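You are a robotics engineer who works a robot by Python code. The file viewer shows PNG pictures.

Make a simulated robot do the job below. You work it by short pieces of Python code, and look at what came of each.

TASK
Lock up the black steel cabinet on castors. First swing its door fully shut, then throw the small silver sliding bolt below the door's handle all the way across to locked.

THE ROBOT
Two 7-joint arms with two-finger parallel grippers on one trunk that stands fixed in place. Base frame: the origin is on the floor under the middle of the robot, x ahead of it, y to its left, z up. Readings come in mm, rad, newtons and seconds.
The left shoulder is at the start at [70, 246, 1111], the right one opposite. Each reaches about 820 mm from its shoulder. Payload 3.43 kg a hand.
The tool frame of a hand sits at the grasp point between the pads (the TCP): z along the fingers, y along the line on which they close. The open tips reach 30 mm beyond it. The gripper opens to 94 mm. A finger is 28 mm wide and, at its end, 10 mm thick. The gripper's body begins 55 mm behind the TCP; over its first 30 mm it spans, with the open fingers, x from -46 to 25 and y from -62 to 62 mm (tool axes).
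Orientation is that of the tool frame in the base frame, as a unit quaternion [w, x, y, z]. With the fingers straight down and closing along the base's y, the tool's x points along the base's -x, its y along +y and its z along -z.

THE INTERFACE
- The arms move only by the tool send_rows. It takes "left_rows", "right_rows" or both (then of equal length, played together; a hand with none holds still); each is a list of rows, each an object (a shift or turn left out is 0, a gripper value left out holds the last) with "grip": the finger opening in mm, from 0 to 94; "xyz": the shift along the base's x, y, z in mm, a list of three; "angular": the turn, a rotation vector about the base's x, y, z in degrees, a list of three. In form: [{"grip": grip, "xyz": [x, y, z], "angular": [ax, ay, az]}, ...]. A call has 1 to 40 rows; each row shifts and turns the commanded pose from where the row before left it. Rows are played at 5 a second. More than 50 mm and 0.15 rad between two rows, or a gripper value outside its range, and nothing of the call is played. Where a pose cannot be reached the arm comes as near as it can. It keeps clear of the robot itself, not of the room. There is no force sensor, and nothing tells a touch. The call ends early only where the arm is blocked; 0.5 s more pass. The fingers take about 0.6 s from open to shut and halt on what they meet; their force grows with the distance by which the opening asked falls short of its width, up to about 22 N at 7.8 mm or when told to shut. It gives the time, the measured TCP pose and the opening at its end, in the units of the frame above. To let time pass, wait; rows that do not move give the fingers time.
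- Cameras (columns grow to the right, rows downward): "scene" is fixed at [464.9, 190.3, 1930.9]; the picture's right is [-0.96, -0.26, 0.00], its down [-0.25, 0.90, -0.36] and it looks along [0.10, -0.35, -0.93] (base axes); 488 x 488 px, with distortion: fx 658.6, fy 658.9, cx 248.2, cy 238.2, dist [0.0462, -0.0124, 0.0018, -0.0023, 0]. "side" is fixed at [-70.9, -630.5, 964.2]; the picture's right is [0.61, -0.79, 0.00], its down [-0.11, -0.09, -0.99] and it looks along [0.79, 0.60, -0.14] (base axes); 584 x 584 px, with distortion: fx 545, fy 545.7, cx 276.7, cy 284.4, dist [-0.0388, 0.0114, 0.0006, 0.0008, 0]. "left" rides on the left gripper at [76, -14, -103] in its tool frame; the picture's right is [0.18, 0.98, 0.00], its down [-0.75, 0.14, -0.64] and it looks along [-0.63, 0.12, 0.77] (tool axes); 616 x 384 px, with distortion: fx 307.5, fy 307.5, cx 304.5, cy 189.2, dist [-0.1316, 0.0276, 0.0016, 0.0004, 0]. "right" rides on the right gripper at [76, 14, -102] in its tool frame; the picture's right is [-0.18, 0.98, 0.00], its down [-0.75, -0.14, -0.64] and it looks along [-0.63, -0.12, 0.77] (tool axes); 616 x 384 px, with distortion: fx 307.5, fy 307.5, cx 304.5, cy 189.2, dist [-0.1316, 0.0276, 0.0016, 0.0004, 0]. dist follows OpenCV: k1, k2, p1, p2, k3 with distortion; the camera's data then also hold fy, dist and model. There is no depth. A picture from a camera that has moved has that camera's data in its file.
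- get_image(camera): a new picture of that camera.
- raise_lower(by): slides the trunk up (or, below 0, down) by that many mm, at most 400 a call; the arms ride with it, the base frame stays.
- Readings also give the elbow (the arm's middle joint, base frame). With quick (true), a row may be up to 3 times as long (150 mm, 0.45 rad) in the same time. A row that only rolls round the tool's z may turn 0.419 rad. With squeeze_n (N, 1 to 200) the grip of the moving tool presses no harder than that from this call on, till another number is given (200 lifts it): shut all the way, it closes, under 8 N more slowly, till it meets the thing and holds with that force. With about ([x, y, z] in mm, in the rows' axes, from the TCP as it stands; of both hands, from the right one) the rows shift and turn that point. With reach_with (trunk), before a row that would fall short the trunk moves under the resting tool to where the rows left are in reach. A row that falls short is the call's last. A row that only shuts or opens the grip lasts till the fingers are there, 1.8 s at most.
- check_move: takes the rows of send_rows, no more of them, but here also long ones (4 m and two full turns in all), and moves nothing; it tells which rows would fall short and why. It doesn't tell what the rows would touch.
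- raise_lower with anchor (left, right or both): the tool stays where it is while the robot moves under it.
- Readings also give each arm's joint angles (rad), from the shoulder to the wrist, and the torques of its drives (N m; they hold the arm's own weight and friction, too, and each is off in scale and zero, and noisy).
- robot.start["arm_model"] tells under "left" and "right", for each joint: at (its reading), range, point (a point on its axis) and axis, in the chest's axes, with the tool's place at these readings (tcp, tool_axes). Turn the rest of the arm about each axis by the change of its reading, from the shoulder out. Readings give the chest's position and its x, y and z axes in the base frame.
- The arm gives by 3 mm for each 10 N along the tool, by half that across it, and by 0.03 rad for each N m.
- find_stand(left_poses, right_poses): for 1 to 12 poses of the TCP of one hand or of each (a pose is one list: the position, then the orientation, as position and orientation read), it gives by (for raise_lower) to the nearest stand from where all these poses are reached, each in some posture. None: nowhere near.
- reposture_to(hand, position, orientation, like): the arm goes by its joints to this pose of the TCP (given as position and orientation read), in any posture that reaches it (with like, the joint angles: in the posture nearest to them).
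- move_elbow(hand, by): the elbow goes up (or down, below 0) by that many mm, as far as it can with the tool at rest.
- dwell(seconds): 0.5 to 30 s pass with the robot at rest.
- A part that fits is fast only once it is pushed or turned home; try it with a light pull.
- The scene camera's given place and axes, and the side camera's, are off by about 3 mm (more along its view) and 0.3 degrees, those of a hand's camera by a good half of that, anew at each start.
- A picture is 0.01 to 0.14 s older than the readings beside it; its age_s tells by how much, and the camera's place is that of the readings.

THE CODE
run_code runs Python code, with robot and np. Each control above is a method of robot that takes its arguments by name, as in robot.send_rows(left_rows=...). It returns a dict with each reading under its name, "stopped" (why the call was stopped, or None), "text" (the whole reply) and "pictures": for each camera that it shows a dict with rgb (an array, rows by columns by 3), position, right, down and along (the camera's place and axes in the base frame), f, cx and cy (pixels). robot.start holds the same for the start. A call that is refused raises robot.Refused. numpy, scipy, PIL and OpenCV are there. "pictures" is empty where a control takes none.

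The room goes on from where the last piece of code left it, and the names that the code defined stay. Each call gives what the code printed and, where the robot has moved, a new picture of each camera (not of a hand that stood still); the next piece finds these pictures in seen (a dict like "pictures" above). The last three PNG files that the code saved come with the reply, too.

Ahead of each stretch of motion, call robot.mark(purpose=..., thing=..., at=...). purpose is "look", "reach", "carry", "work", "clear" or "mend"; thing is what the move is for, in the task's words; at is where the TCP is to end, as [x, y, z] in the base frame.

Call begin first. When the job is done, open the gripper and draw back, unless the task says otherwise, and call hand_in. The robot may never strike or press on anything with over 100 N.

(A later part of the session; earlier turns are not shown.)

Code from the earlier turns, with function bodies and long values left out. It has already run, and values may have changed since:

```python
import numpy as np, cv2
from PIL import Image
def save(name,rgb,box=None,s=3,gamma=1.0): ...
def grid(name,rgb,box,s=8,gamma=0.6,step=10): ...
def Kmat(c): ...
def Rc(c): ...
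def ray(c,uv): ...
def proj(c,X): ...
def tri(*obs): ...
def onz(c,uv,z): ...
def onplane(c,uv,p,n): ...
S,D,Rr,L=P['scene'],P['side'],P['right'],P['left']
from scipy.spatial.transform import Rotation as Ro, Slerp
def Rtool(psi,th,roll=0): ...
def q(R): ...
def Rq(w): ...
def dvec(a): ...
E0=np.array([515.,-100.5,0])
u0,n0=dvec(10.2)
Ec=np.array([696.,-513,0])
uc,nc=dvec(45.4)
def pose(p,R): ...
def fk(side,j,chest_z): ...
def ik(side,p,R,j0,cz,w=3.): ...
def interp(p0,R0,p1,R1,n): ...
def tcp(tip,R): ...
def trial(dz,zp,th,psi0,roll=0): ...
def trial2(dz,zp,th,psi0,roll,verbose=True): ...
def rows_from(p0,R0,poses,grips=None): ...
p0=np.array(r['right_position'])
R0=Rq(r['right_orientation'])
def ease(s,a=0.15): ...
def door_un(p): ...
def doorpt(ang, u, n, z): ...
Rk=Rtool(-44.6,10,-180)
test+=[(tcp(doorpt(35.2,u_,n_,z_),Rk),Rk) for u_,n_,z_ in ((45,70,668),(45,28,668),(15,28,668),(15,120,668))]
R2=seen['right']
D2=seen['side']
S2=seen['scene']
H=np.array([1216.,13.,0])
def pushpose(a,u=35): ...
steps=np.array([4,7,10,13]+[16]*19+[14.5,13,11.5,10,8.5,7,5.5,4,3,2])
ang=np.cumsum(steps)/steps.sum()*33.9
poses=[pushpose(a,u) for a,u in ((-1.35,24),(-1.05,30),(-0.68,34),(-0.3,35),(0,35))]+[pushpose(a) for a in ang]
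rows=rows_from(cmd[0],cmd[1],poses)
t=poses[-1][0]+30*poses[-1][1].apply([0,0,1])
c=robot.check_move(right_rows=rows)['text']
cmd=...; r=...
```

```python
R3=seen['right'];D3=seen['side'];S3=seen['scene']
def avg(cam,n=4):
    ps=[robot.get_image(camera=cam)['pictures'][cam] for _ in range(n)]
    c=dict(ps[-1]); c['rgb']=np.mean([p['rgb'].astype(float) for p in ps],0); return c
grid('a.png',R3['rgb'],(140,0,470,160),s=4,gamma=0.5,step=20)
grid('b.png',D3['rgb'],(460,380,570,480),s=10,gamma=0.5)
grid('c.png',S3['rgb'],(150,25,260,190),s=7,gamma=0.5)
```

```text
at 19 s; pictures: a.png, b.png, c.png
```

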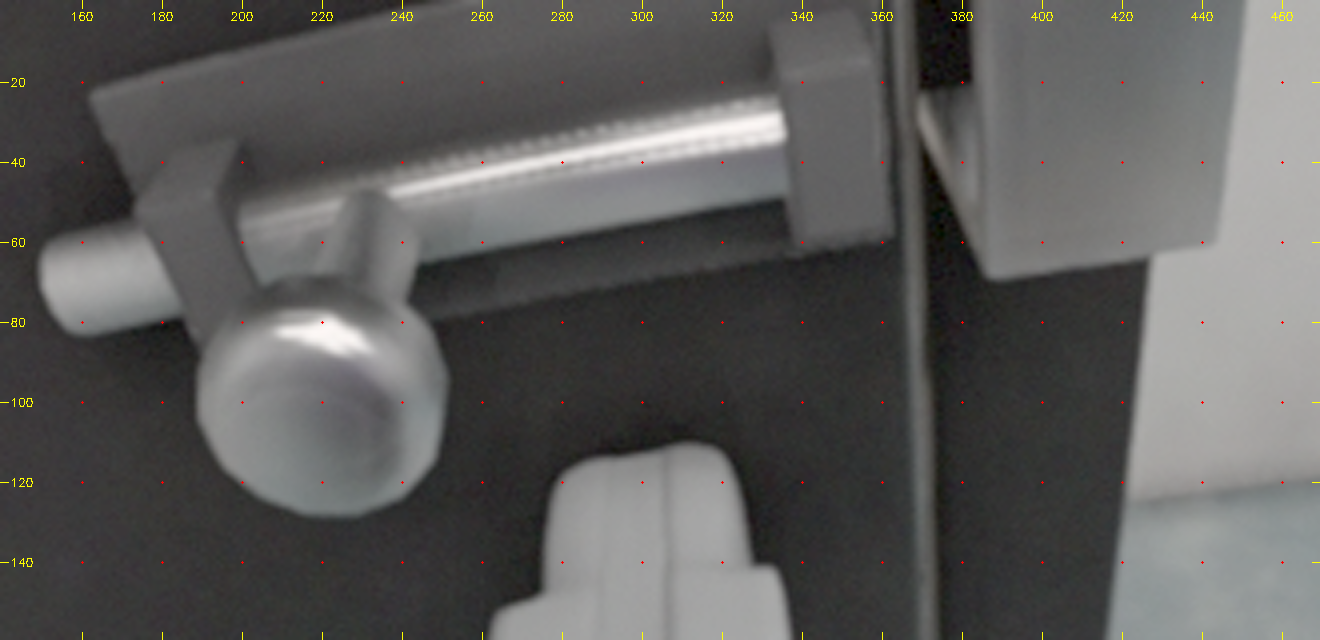

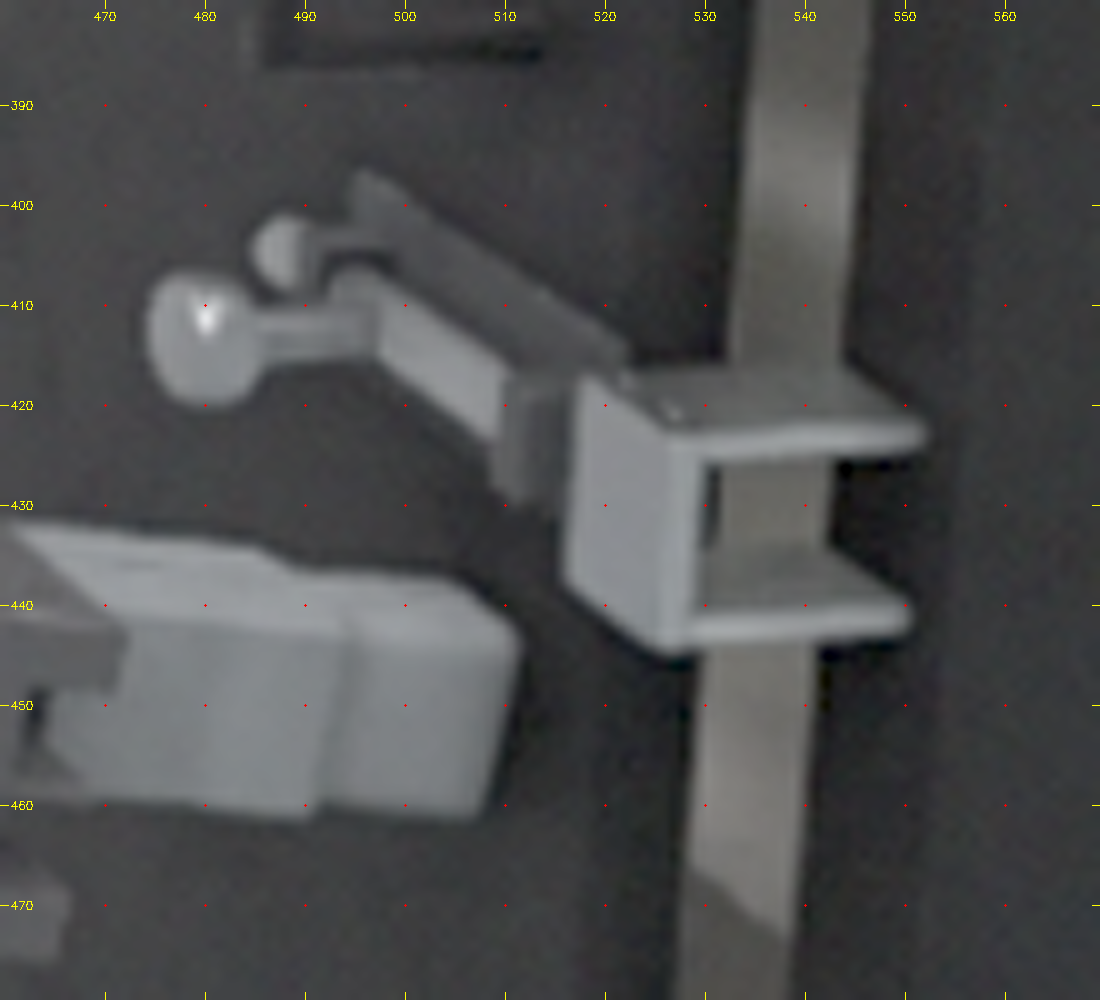

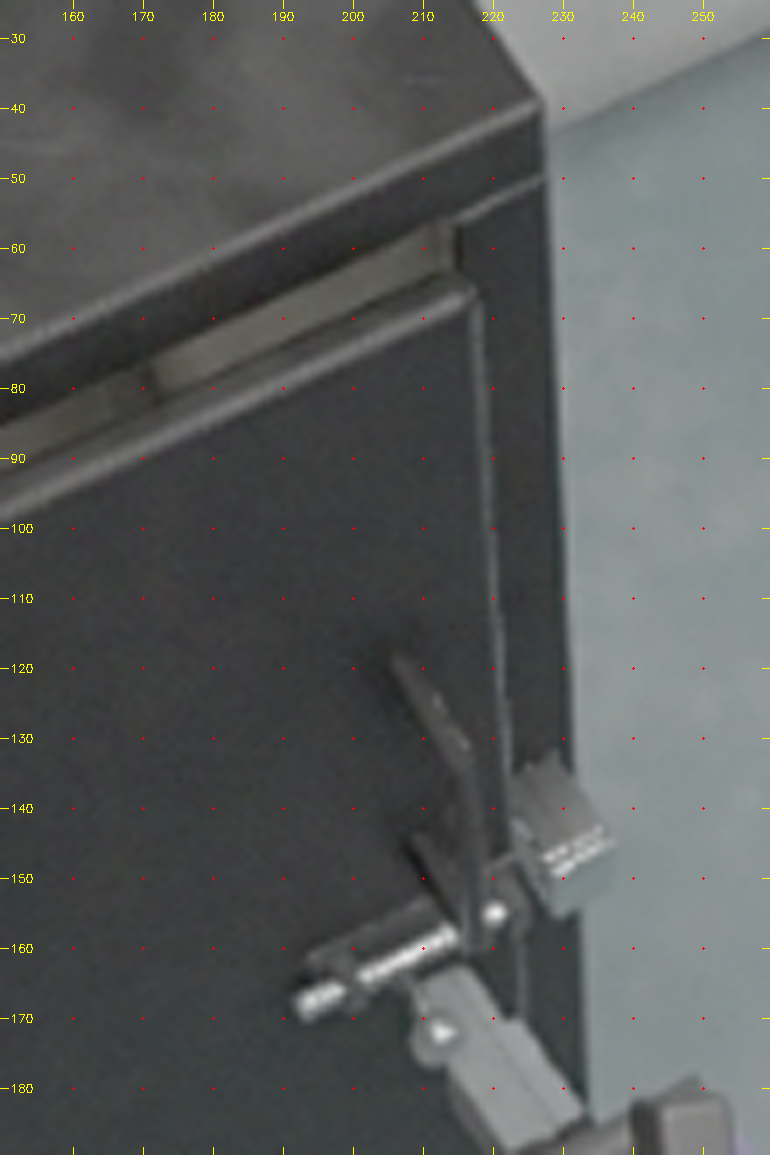

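```python
def cab(p): p=np.array(p,float); return np.array([(p-Ec)@uc,(p-Ec)@nc,p[2]]).round(1)
def fromcab(u,n,z): return Ec+u*uc+n*nc+[0,0,z]
def T(name,*obs):
    X,e=tri(*obs); print(name,X,'cab',cab(X),e); return X
T('knob',(R3,(220,98)),(D3,(480,413.3)),(S3,(212,173)))
T('knob RD',(R3,(220,98)),(D3,(480,413.3)))
T('knob RS',(R3,(220,98)),(S3,(212,173)))
T('keeper outer bottom hinge side',(R3,(387,69.5)),(D3,(516,438)))
T('keeper outer bottom far side',(R3,(443,60)),(D3,(525,444.5)))
T('guide outer bottom hinge side',(R3,(338,61)),(D3,(508.5,428.5)))
T('guide outer top hinge side',(R3,(335.5,19)),(D3,(510,417.5)))
T('plate top tail',(R3,(162,23)),(D3,(495,396.5)))
T('rod tail',(R3,(156,69.5)),(D3,(487.5,404.5)))
t=np.array(r['right_position'])+30*Rq(r['right_orientation']).apply([0,0,1]);print('tip',cab(t))
RR=Rq(r['right_orientation']);pp=np.array(r['right_position'])
for loc in ([14,9,30],[-14,9,30],[14,-9,30]):
    print(loc,cab(pp+RR.apply(loc)),proj(R3,pp+RR.apply(loc)),proj(D3,pp+RR.apply(loc)),proj(S3,pp+RR.apply(loc)))
for nm,uv in (('door outer top',(216.5,66.5)),('door inner top',(212,63)),('door outer top2',(150,97)),('door inner top2',(150,92))):
    print(nm,cab(onz(S3,uv,958)))
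```

```text
knob [ 707.5 -408.6  663.9] cab [ 82.4  65.1 663.9] [4.2, 3.2, 3.5]
knob RD [ 701.1 -407.   665.8] cab [ 79.1  70.8 665.8] [2.6, 2.6]
knob RS [ 711.2 -412.8  657.5] cab [ 82.   59.5 657.5] [1.8, 1.8]
keeper outer bottom hinge side [ 683.1 -462.4  649.5] cab [ 27.   44.7 649.5] [2.2, 2.2]
keeper outer bottom far side [ 669.1 -477.4  649.5] cab [  6.5  44.2 649.5] [2.0, 2.0]
guide outer bottom hinge side [ 694.3 -449.4  656.2] cab [ 44.1  45.9 656.2] [2.0, 2.0]
guide outer top hinge side [ 694.4 -450.3  671.4] cab [ 43.5  45.2 671.4] [3.0, 3.0]
plate top tail [ 746.  -415.7  679.1] cab [104.4  32.7 679.1] [3.3, 3.3]
rod tail [ 744.1 -405.6  665.6] cab [110.2  41.2 665.6] [2.5, 2.5]
tip [ 65.7  30.3 609. ]
[14, 9, 30] [ 56.8  27.8 622.7] [[313.41210985 109.44554316]] [[513.15705402 447.66848378]] [[215.53476693 164.71141165]]
[-14, 9, 30] [ 56.7  32.8 595.2] [[322.52781452 158.68028701]] [[508.64121227 465.96686968]] [[217.17988862 172.10086434]]
[14, -9, 30] [ 74.8  27.9 622.7] [[275.58326234 116.0943106 ]] [[506.23604996 442.36449506]] [[208.48301931 168.36751554]]
door outer top [ 33.   20.9 958. ]
door inner top [ 36.3  10.5 958. ]
door outer top2 [162.9  18.4 958. ]
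door inner top2 [158.2   9.4 958. ]
at 19 s; pictures: none, as the robot has not moved
```

```python
from scipy.ndimage import map_coordinates, gaussian_filter1d
def ridge(c,a,b,z,half=2.5,xs=None):
    g=c['rgb'].astype(float).mean(2); out=[]
    for x in xs:
        y0=a[1]+(b[1]-a[1])*(x-a[0])/(b[0]-a[0]); ys=np.arange(y0-half,y0+half,0.05)
        sl=(b[1]-a[1])/(b[0]-a[0])
        v=np.mean([map_coordinates(g,[ys+sl*d,np.full_like(ys,x+d)],order=3) for d in range(-3,4)],0)
        gr=np.gradient(v); y=ys[np.argmin(gr)]   # bright to dark going down
        o,d=ray(c,(x,y)); p=o+d*(z-o[2])/d[2]; out.append([(p-Ec)@uc,(p-Ec)@nc])
    out=np.array(out); k=np.polyfit(out[:,0],out[:,1],1)
    return k,out
Sa=avg('scene',6)
grid('a.png',Sa['rgb'],(0,100,110,185),s=10,gamma=0.5)
k1,o1=ridge(Sa,(0,146),(226,40),988,xs=np.arange(5,220,6))
print('cab',np.degrees(k1[0]),k1[1],np.std(o1[:,1]-np.polyval(k1,o1[:,0])))
k2,o2=ridge(Sa,(0,166.5),(215,68),958,half=2.5,xs=np.arange(5,210,6))
print('door',np.degrees(k2[0]),k2[1],np.std(o2[:,1]-np.polyval(k2,o2[:,0])));print(o2.round(1).tolist())
```

```text
cab -0.339058318166592 1.8667380036857535 0.09666620333461853
door -0.9223024693891605 24.12741478974845 0.07122576264269403
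[[428.5, 17.2], [418.1, 17.3], [407.7, 17.6], [397.2, 17.8], [386.6, 17.9], [376.1, 18.2], [365.4, 18.2], [354.7, 18.4], [344.0, 18.5], [333.2, 18.6], [322.5, 18.9], [311.6, 19.1], [300.7, 19.3], [289.8, 19.5], [278.9, 19.8], [267.8, 19.8], [256.7, 20.0], [245.5, 20.1], [234.4, 20.5], [223.1, 20.5], [211.9, 20.8], [200.6, 21.0], [189.3, 21.2], [177.8, 21.3], [166.4, 21.5], [154.9, 21.6], [143.4, 21.8], [131.8, 22.0], [120.2, 22.3], [108.4, 22.3], [96.8, 22.6], [85.0, 22.7], [73.2, 23.0], [61.3, 23.1], [49.3, 23.2]]
at 19 s; pictures: a.png
```

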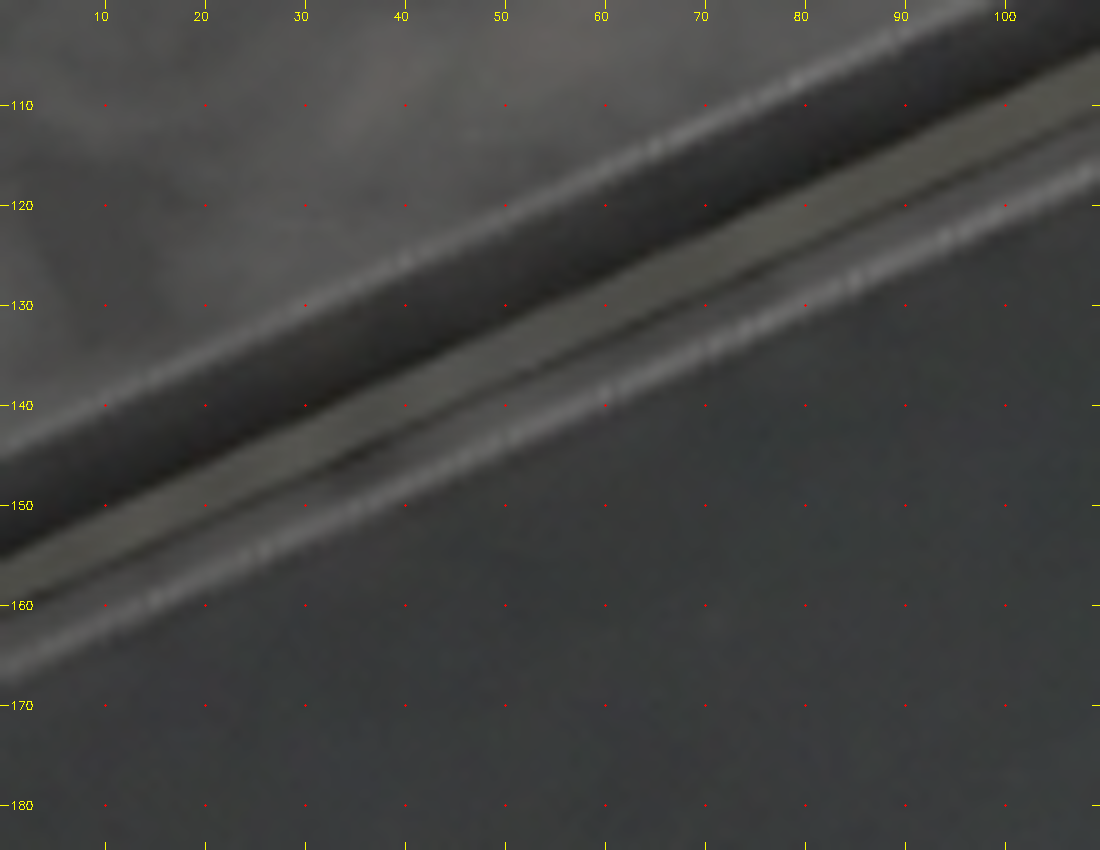

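```python
uc2,nc2=dvec(45.06)
def jac(j,cz):
    J=np.zeros((3,7));p,_,_=fk('right',j,cz)
    for i in range(7):
        jj=np.array(j,float);jj[i]+=1e-4;J[:,i]=(fk('right',jj,cz)[0]-p)/1e-4/1000
    return J
def force(ra,rb):
    J=jac(rb['right_joint angles'],rb['chest position'][2]); dt=np.array(rb['right_joint torques'])-ra['right_joint torques']
    F=np.linalg.lstsq(J.T,dt,rcond=None)[0]; return dt.round(2),np.array([F@uc2,F@nc2,F[2]]).round(1)
r_prev=r
poses=[(cmd[0]-nc2*d,cmd[1]) for d in (3,6,8,9.5)]
robot.mark(purpose="work",thing="the cabinet's door",at=[float(v) for v in poses[-1][0]])
r=robot.send_rows(right_rows=rows_from(cmd[0],cmd[1],poses)); cmd=poses[-1]
print(r['text']); print('moved',cab(r['right_position'])-cab(r_prev['right_position']),'force',force(r_prev,r))
Sa=avg('scene',6)
k1,o1=ridge(Sa,(0,146),(226,40),988,xs=np.arange(5,220,6));print('cab',np.degrees(k1[0]),k1[1],np.std(o1[:,1]-np.polyval(k1,o1[:,0])))
k2,o2=ridge(Sa,(0,165),(213,65),958,half=2.8,xs=np.arange(5,205,6));print('door',np.degrees(k2[0]),k2[1],np.std(o2[:,1]-np.polyval(k2,o2[:,0])))
R4=avg('right',3);D4=avg('side',4);S4=Sa
grid('a.png',R4['rgb'],(140,0,470,160),s=4,gamma=0.5,step=20)
grid('b.png',D4['rgb'],(460,380,570,480),s=10,gamma=0.5)
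```

```text
clock: 20.3
left_position: [570.0, 63.3, 623.6]
left_orientation: [0.0, 0.0, 1.0, 0.0]
left_width: 93.7
left_joint angles: [2.372, -0.182, 0.33, 1.283, 0.236, -1.271, 0.771]
left_joint torques: [15.12, 3.51, 1.68, -7.85, 0.19, 0.1, -0.05]
left_elbow: [288.6, 186.1, 943.8]
right_position: [704.5, -429.6, 614.6]
right_orientation: [0.242, 0.71, -0.29, 0.594]
right_width: 0.0
right_joint angles: [2.096, 0.312, 0.187, 1.403, -2.066, -1.206, -0.375]
right_joint torques: [23.53, -2.57, 1.93, -10.94, -0.88, -0.47, 0.07]
right_elbow: [323.4, -331.8, 872.0]
right joints allow a turn about the tool's z of: [3.84, -2.793]
trunk travel left (down, up): [-341.0, 499.0]
chest position: [-1.0, 0.3, 760.1]
chest axes: [[1.0, 0.0, 0.0007], [0.0, 1.0, -0.0005], [-0.0007, 0.0005, 1.0]]
moved [-0.1 -7.4  0.3] force (array([ 0.88,  0.36, -1.47, -2.62, -0.27, -0.01,  0.03]), array([  3.1, -10.2,  -0.7]))
cab -0.3417582163495036 1.8649855575033023 0.07630790101309051
door -0.3932650645635975 17.371069097080582 0.09551732726067463
at 20 s; pictures: scene, right, side, a.png, b.png
```

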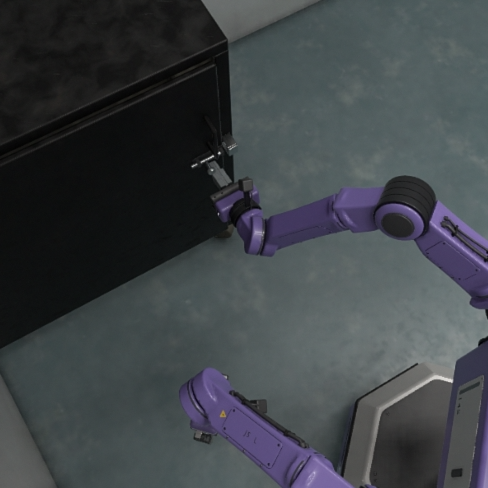

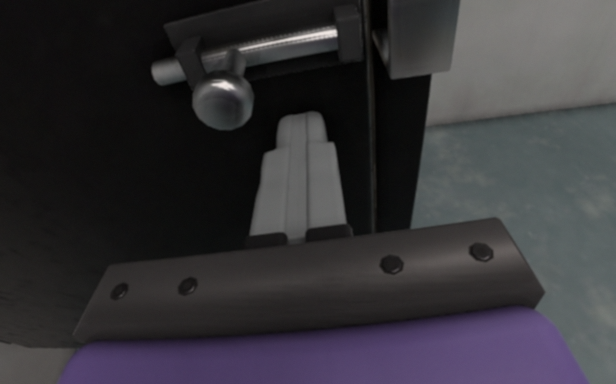

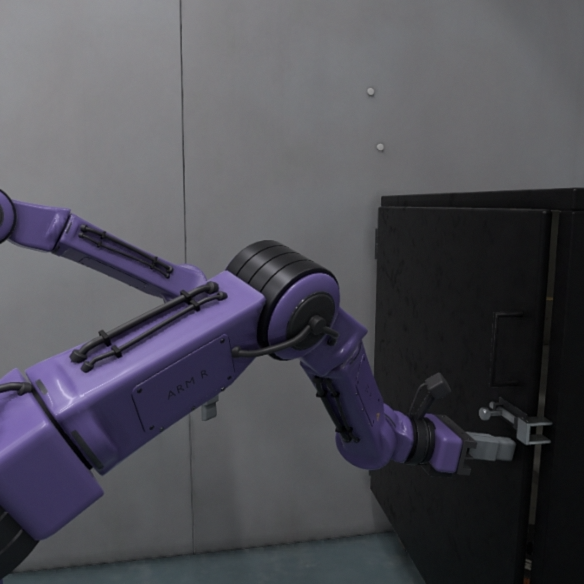

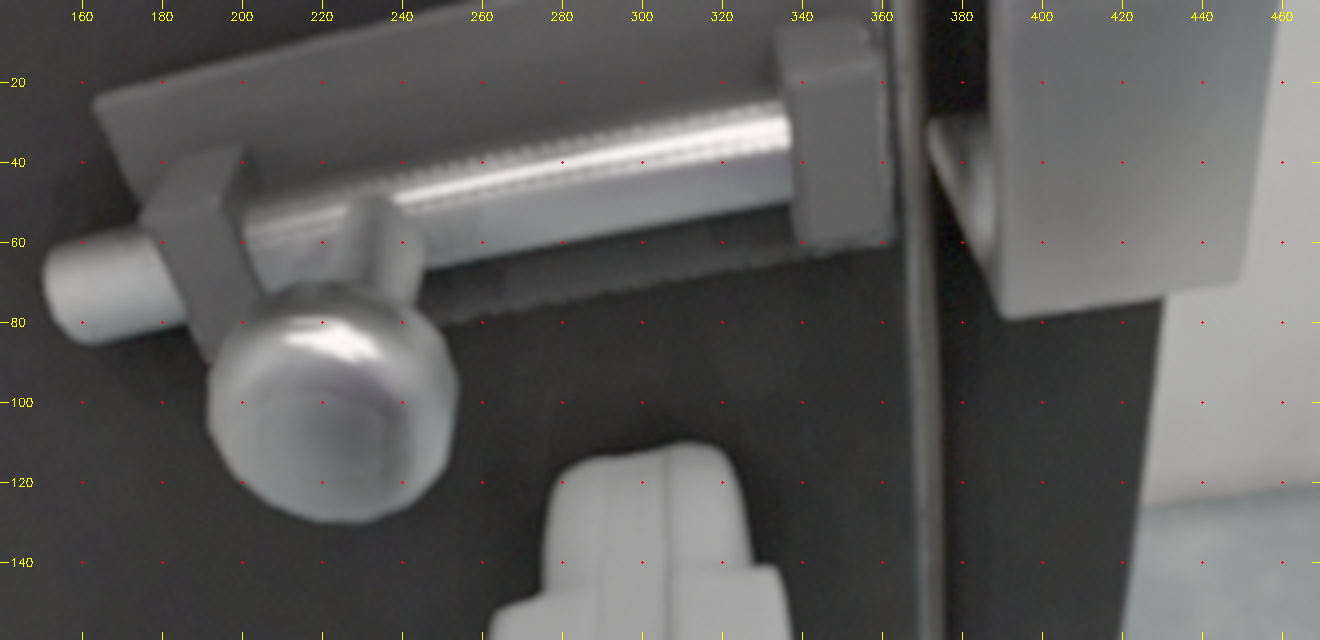

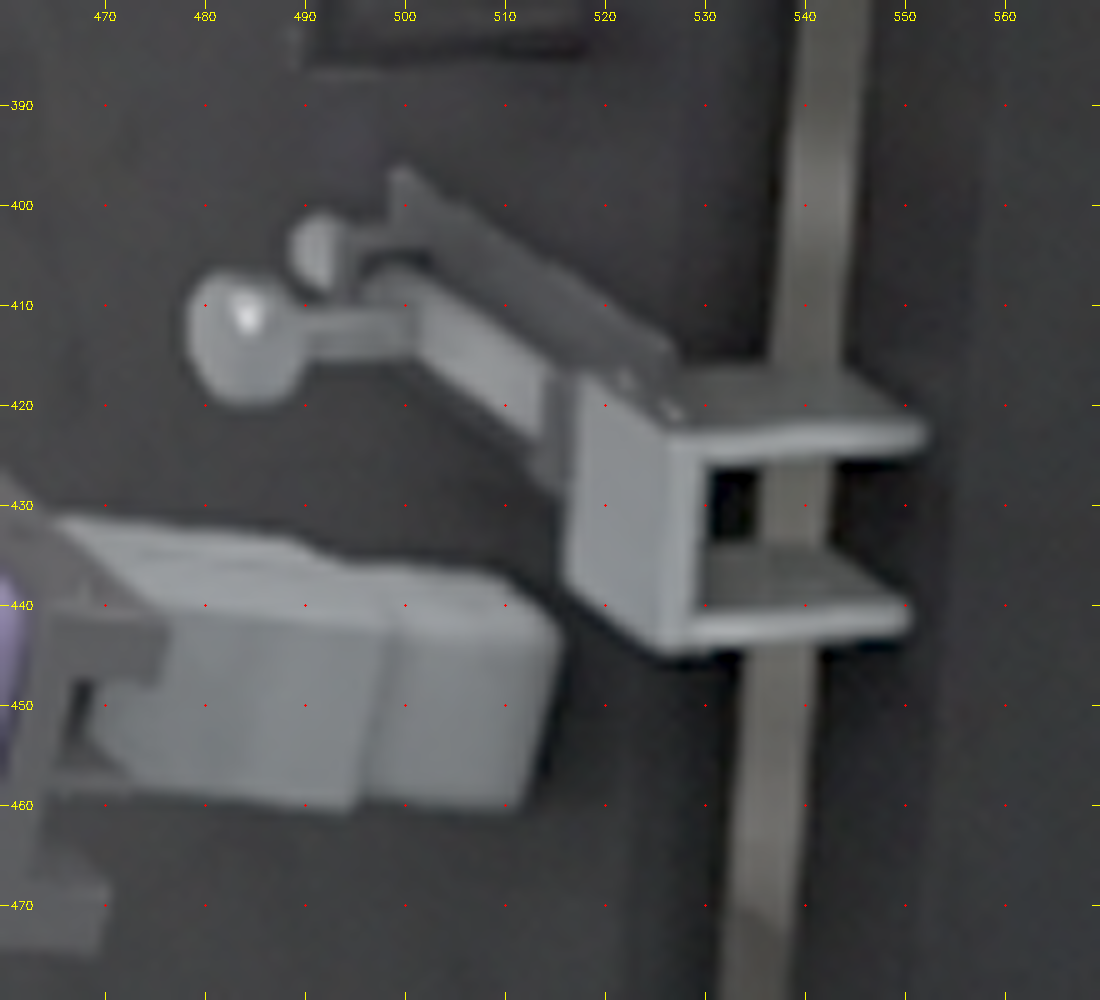

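```python
RR=Rq(r['right_orientation']);pp=np.array(r['right_position'])
def overlay(name,c,box,s,pts,gamma=0.5):
    im=grid(None,c['rgb'],box,s=s,gamma=gamma,step=20)
    for P_ in pts:
        uv=proj(c,P_); uv=((uv-[box[0],box[1]]+0.5)*s).astype(np.int32)
        cv2.polylines(im,[uv.reshape(-1,1,2)],False,(0,255,0),1)
    Image.fromarray(im).save(name)
def fing(pp,RR,w=0):
    out=[]
    for sg in (1,-1):
        a,b=sg*w/2,sg*(w/2+10)
        for loc in ([[14,a,30],[14,b,30],[-14,b,30],[-14,a,30],[14,a,30]],[[14,a,30],[14,a,-40]],[[14,b,30],[14,b,5]],[[-14,b,30],[-14,b,5]]):
            out.append(pp+RR.apply(loc))
    return out
overlay('a.png',R4,(220,80,380,260),6,fing(pp,RR))
overlay('b.png',D4,(440,400,540,480),10,fing(pp,RR))
overlay('c.png',S4,(185,135,255,205),12,fing(pp,RR))
def C(c,uv):
    off={'s':(0,2.4),'d':(1,4),'r':(-4,0)}[c[0]]; return c[1],(uv[0]+off[0],uv[1]+off[1])
T('knob',C(('r',R4),(222.7,100)),C(('d',D4),(484.3,413.3)),C(('s',S4),(210.3,170.5)))
T('knob RD',C(('r',R4),(222.7,100)),C(('d',D4),(484.3,413.3)))
T('keeper outer bottom hinge side',C(('r',R4),(390,79)),C(('d',D4),(516,438)))
T('keeper outer bottom far side',C(('r',R4),(449,70)),C(('d',D4),(525,444.5)))
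T('rod tail',C(('r',R4),(157,71)),C(('d',D4),(491.5,404.5)))
T('plate top tail',C(('r',R4),(163,24)),C(('d',D4),(499,396.3)))
T('guide outer top hinge side',C(('r',R4),(336.5,19.5)),C(('d',D4),(514.3,417.3)))
print('tip',cab(pp+RR.apply([0,0,30])),cab(pp+RR.apply([14,0,30])))
```

```text
knob [ 713.8 -413.   659.6] cab [ 83.7  57.5 659.6] [0.7, 0.7, 0.5]
knob RD [ 711.8 -412.9  660.4] cab [ 82.4  59.  660.4] [0.3, 0.3]
keeper outer bottom hinge side [ 686.4 -464.5  645.7] cab [ 27.8  40.9 645.7] [0.6, 0.6]
keeper outer bottom far side [ 671.2 -479.6  646.1] cab [  6.4  41.1 646.1] [0.6, 0.6]
rod tail [ 755.5 -410.6  660.9] cab [114.7  29.5 660.9] [1.3, 1.3]
plate top tail [ 754.2 -420.9  676. ] cab [106.4  23.2 676. ] [0.7, 0.7]
guide outer top hinge side [ 701.7 -456.7  668.4] cab [ 44.1  35.5 668.4] [0.4, 0.4]
tip [ 65.5  23.  609.3] [ 65.5  20.5 623.1]
at 20 s; pictures: a.png, b.png, c.png
```

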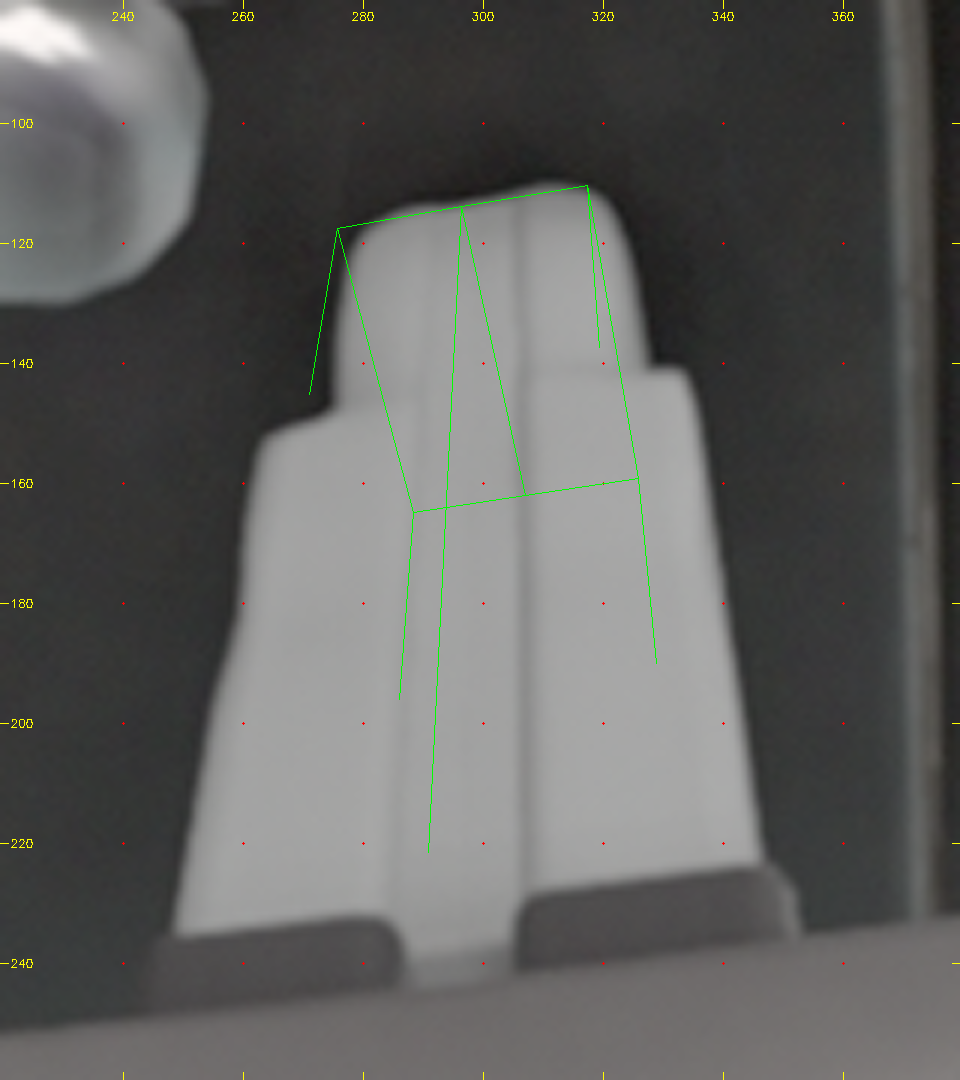

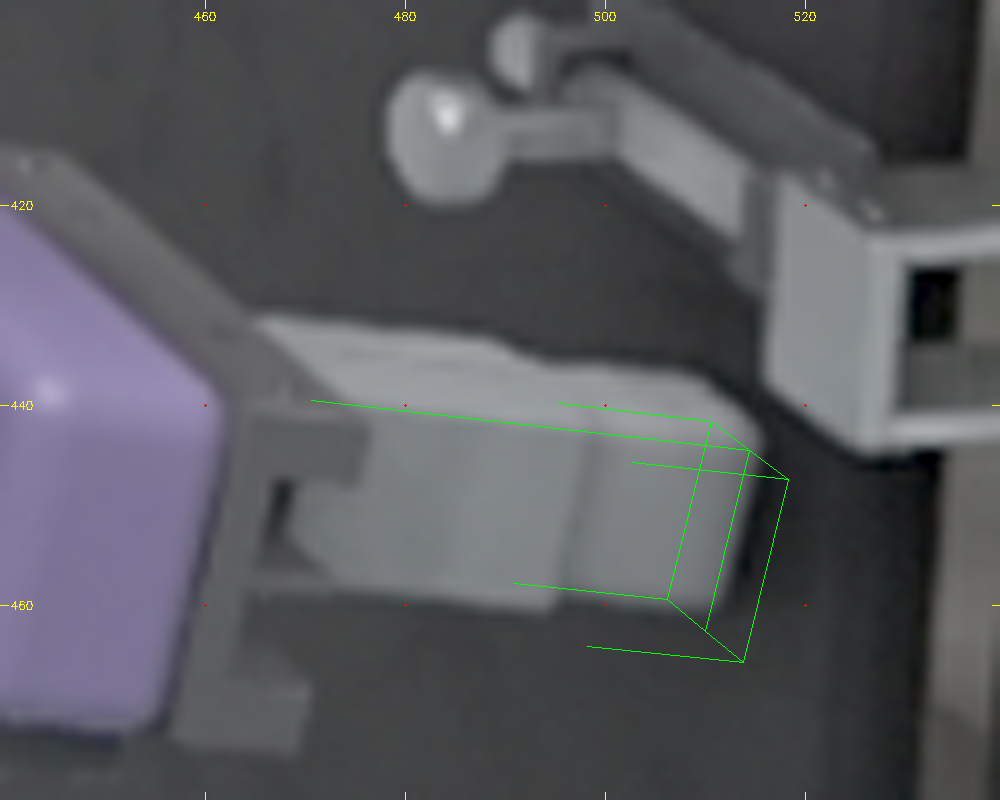

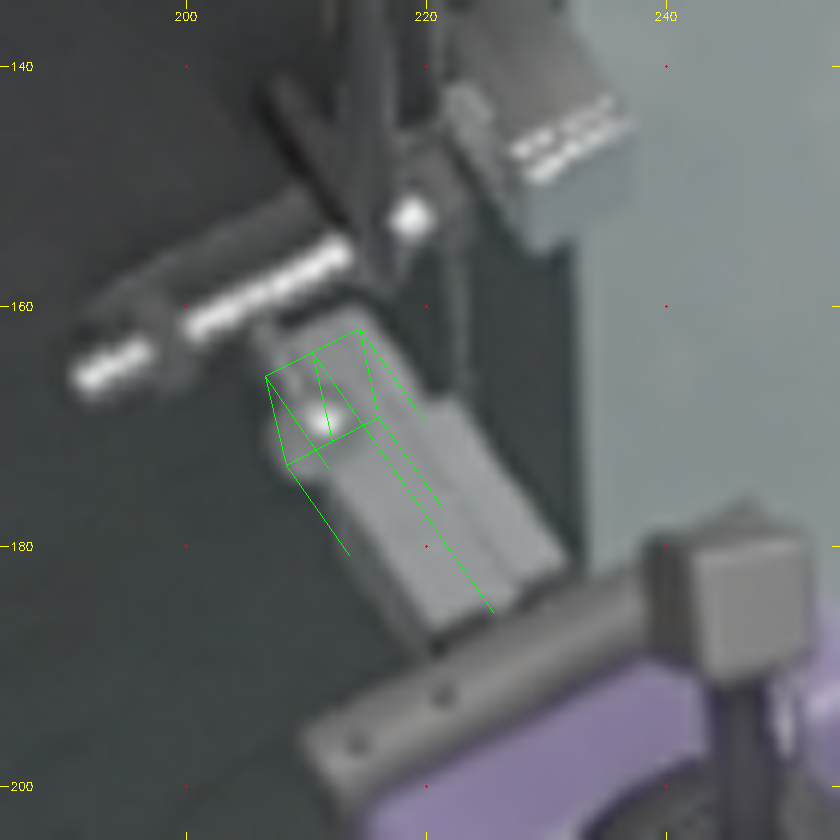

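```python
Rk=Rtool(-44.9,10,-180)
t0=cab(cmd[0]+30*cmd[1].apply([0,0,1]));print(t0)
way=[(65.3,25,610),(66.5,32,610.5),(69.5,39,612),(74,44.5,615.5),(78.5,48,621),(81.5,49,628.5),(83,49,637),(83,48.7,645.5),(83,48.5,652.5),(83,48.5,657),(83,48.5,659)]
poses=[(tcp(fromcab(*w),Rk),Rk) for w in way]
grips=[0,14,30,44,44,44,44,44,44,44,44]
rows=rows_from(cmd[0],cmd[1],poses,grips)
c=robot.check_move(right_rows=rows)['text'];print(c)
if 'every row' in c:
    robot.mark(purpose="reach",thing="the silver sliding bolt",at=[float(v) for v in poses[-1][0]])
    r=robot.send_rows(right_rows=rows); cmd=poses[-1]; print(r['text'])
    RR=Rq(r['right_orientation']);pp=np.array(r['right_position']);print('tip',cab(pp+RR.apply([0,0,30])))
    def doorangle():
        Sa=avg('scene',6)
        k1,o1=ridge(Sa,(0,146),(226,40),988,xs=np.arange(5,220,6));print('cab',np.degrees(k1[0]),k1[1],np.std(o1[:,1]-np.polyval(k1,o1[:,0])))
        k2,o2=ridge(Sa,(0,165),(213,65),958,half=2.8,xs=np.arange(5,205,6));print('door',np.degrees(k2[0]),k2[1],np.std(o2[:,1]-np.polyval(k2,o2[:,0])))
        return Sa
    S5=doorangle();R5=avg('right',3);D5=avg('side',4)
    grid('a.png',R5['rgb'],(190,40,490,240),s=4,gamma=0.5,step=20)
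    grid('b.png',D5['rgb'],(440,370,570,470),s=9,gamma=0.5)
    grid('c.png',S5['rgb'],(180,125,255,205),s=12,gamma=0.5)
```

```text
[ 65.1  20.  610. ]
every row is in reach
clock: 23.0
left_position: [570.5, 63.0, 623.1]
left_orientation: [-0.001, 0.0, 1.0, 0.0]
left_width: 93.7
left_joint angles: [2.374, -0.182, 0.33, 1.283, 0.237, -1.272, 0.771]
left_joint torques: [15.43, 3.68, 1.11, -7.76, 0.19, 0.06, -0.02]
left_elbow: [288.6, 186.1, 943.8]
right_position: [699.6, -398.7, 662.8]
right_orientation: [0.244, 0.709, -0.292, 0.594]
right_width: 43.9
right_joint angles: [2.224, 0.279, 0.218, 1.484, -1.953, -1.255, -0.45]
right_joint torques: [23.4, -3.15, 3.53, -7.86, -0.58, -0.42, 0.04]
right_elbow: [308.6, -323.0, 906.1]
right joints allow a turn about the tool's z of: [3.84, -2.618]
trunk travel left (down, up): [-341.0, 499.0]
chest position: [0.5, 0.1, 760.3]
chest axes: [[1.0, 0.0, -0.0002], [0.0, 1.0, 0.0001], [0.0002, -0.0001, 1.0]]
tip [ 83.9  48.2 657.5]
cab -0.34271200860395995 1.866251233880272 0.09669716688070609
door -0.3900759389930187 17.341536995392286 0.08144539320988128
at 23 s; pictures: scene, right, side, a.png, b.png, c.png
```

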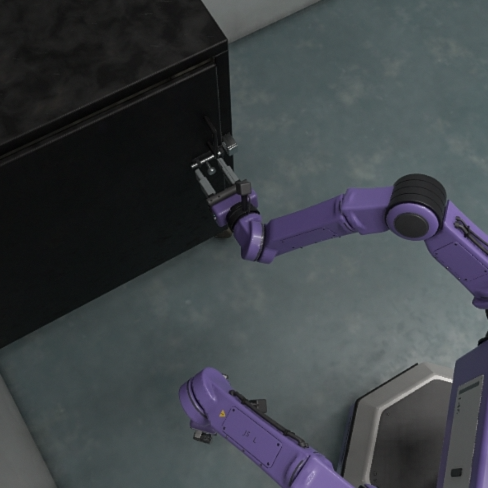

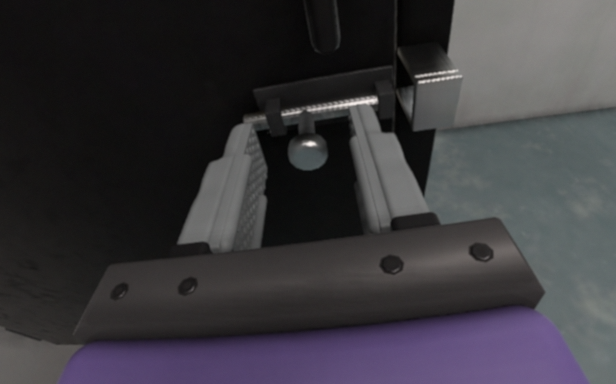

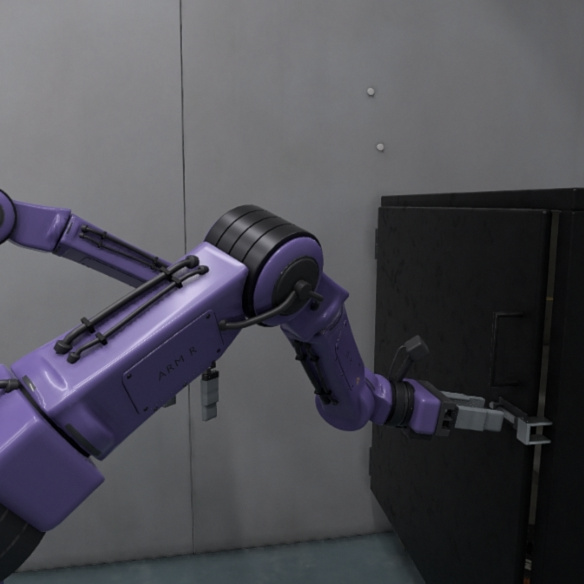

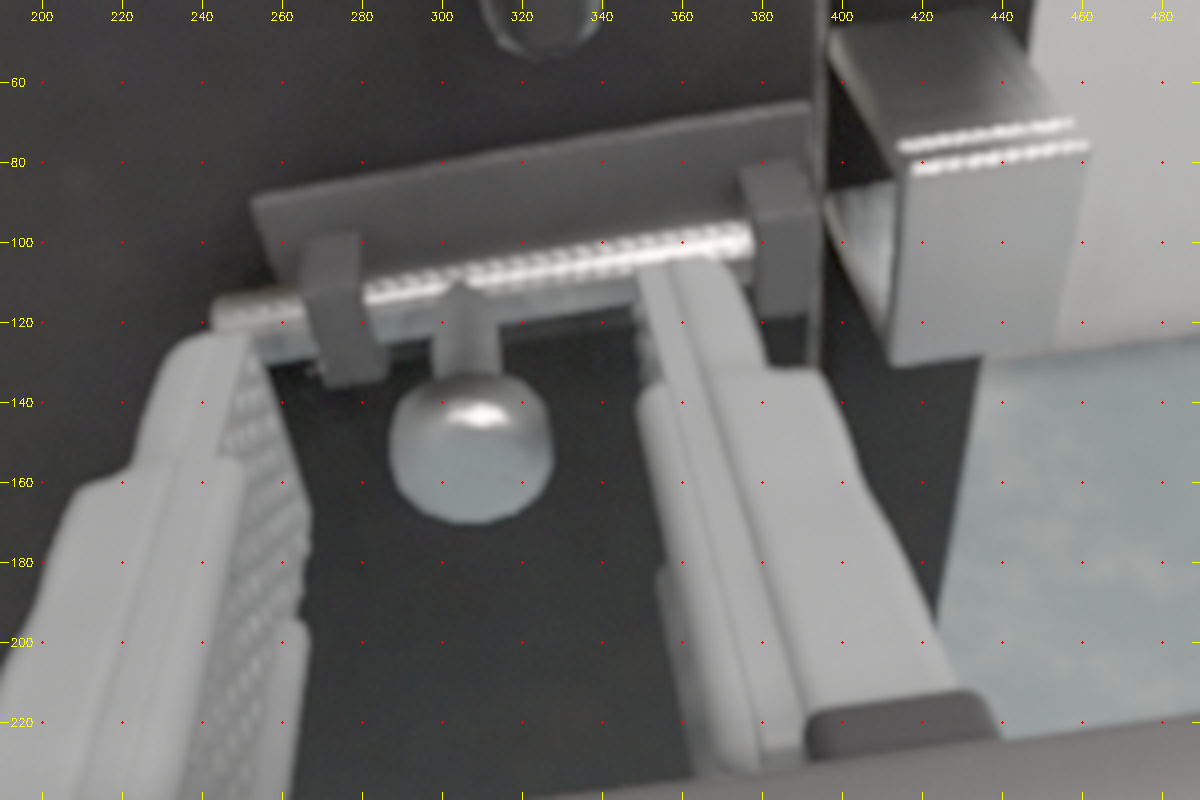

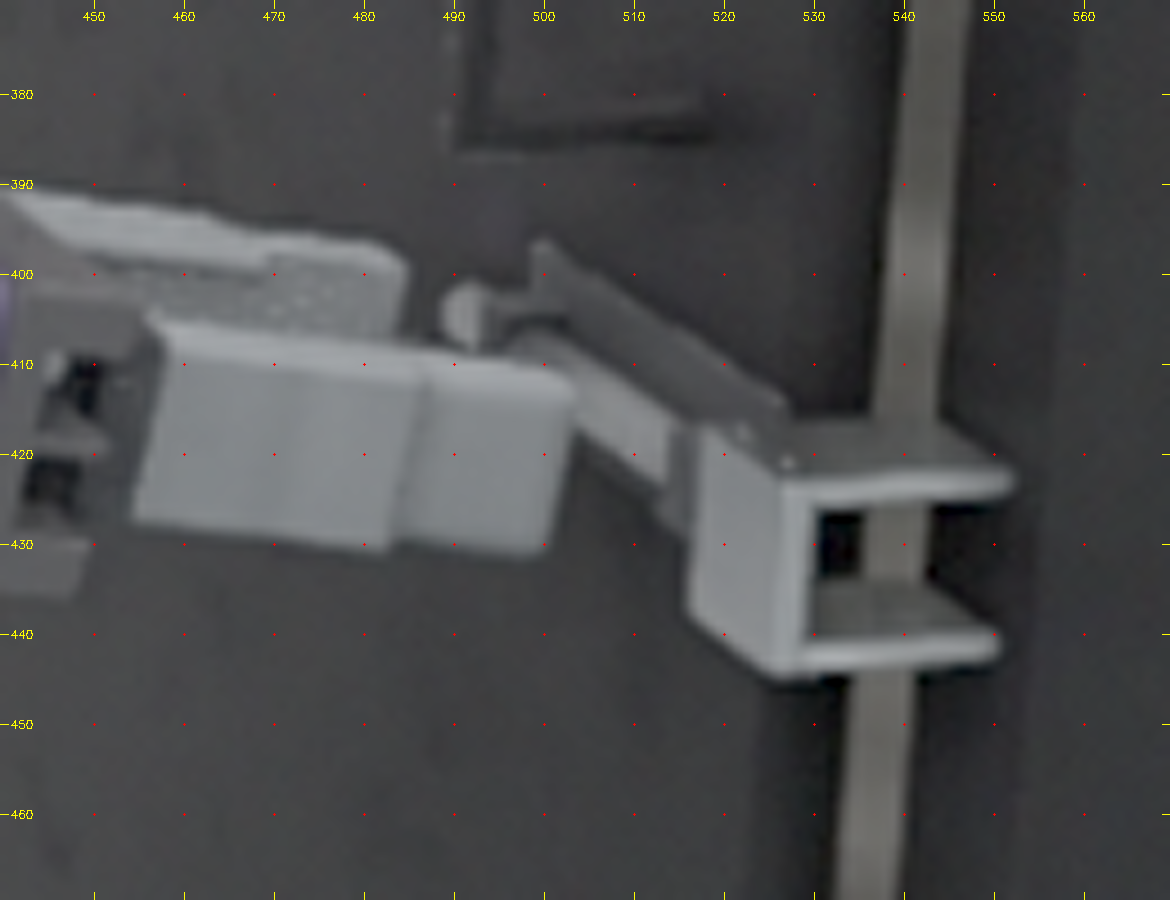

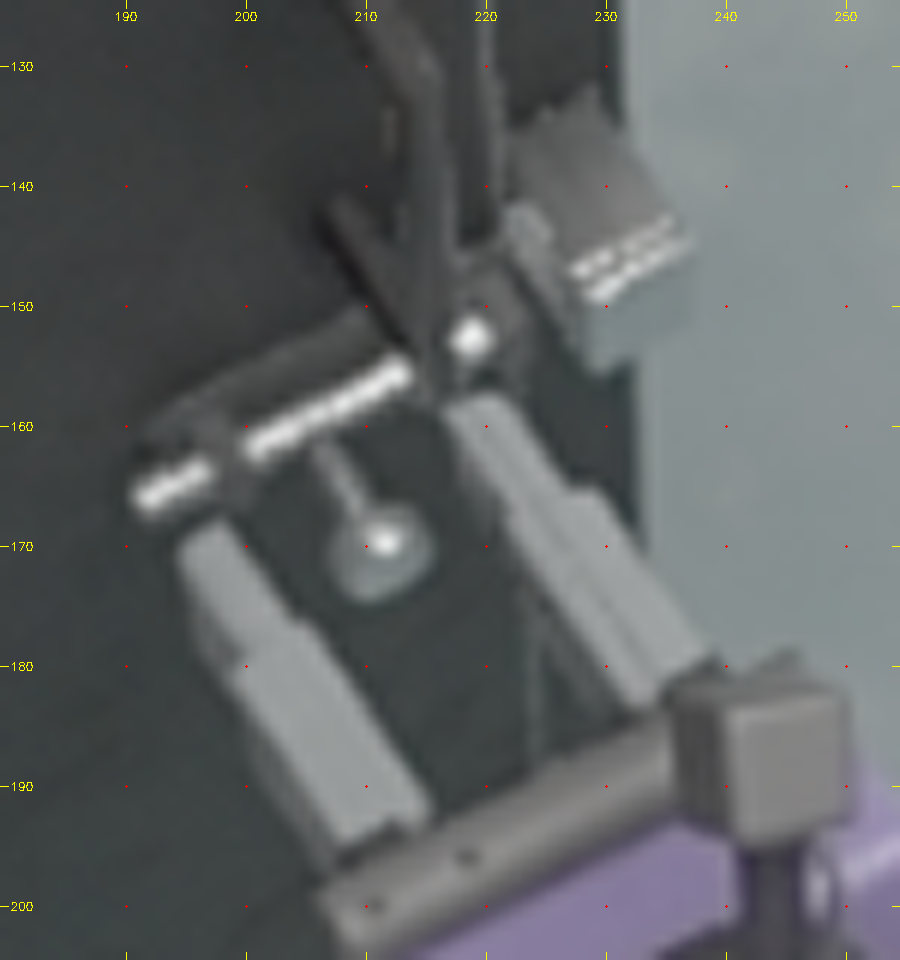

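```python
kn=T('knob',C(('r',R4),(222.7,100)),C(('r',R5),(307.3,151.5)),C(('d',D4),(484.3,413.3)))
print('knob in tool',RR.inv().apply(kn-pp).round(1))
T('guide hinge side top',C(('r',R4),(336.5,19.5)),C(('r',R5),(378,93)))
r_open=r
pg=cmd[0]-0.7*uc2+[0,0,0.5]
robot.mark(purpose="reach",thing="the silver sliding bolt",at=[float(v) for v in pg])
r=robot.send_rows(right_rows=rows_from(cmd[0],cmd[1],[(pg,Rk)]*2,[20,0])); cmd=(pg,Rk)
r_grip=r
print('width',r['right_width'],cab(r['right_position']),force(r_open,r))
if 13<r['right_width']<22:
    poses=[(pg-uc2*d,Rk) for d in (2,5,9,13,17,20,22.5,24)]
    robot.mark(purpose="work",thing="the silver sliding bolt",at=[float(v) for v in poses[-1][0]])
    r=robot.send_rows(right_rows=rows_from(cmd[0],cmd[1],poses)); cmd=poses[-1]
    print(r['text']); print('moved',cab(r['right_position'])-cab(r_grip['right_position']),'force',force(r_open,r))
    S6=doorangle();R6=avg('right',3);D6=avg('side',4)
    grid('a.png',R6['rgb'],(160,40,460,240),s=4,gamma=0.5,step=20)
    grid('b.png',D6['rgb'],(440,370,570,470),s=9,gamma=0.5)
```

```text
knob [ 711.3 -412.6  660.2] cab [ 82.2  59.6 660.2] [0.8, 1.0, 0.4]
knob in tool [ 0.6  1.6 18.3]
guide hinge side top [ 700.7 -454.8  669.3] cab [ 44.7  37.5 669.3] [0.6, 0.6]
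width 16.9 [ 82.4  78.5 664. ] (array([-1.51, -0.93,  1.89, -0.09, -0.36,  0.1 , -0.03]), array([ 5.9, -3.5, -3. ]))
clock: 26.2
left_position: [570.6, 63.4, 622.5]
left_orientation: [-0.001, 0.0, 1.0, 0.0]
left_width: 93.7
left_joint angles: [2.372, -0.182, 0.33, 1.283, 0.236, -1.272, 0.771]
left_joint torques: [15.84, 4.14, 1.01, -7.7, 0.21, 0.08, -0.03]
left_elbow: [288.6, 186.1, 943.8]
right_position: [682.1, -415.3, 664.2]
right_orientation: [0.244, 0.709, -0.292, 0.594]
right_width: 16.9
right_joint angles: [2.272, 0.326, 0.19, 1.569, -2.005, -1.264, -0.41]
right_joint torques: [21.96, -2.02, 2.18, -7.33, -0.38, -0.46, 0.07]
right_elbow: [298.8, -335.0, 917.5]
right joints allow a turn about the tool's z of: [3.84, -2.793]
trunk travel left (down, up): [-341.0, 499.0]
chest position: [0.5, 0.2, 760.6]
chest axes: [[1.0, 0.0, -0.0002], [0.0, 1.0, -0.0001], [0.0002, 0.0001, 1.0]]
moved [-22.6   0.    0.2] force (array([-1.44,  1.13, -1.35,  0.53,  0.2 , -0.04,  0.03]), array([-1.9, -1.4, -2.2]))
cab -0.34652102202478413 1.8639283624086769 0.09021756929398131
door -0.4788165103243329 18.47753364974267 0.07643710200226907
at 26 s; pictures: scene, right, side, a.png, b.png
```

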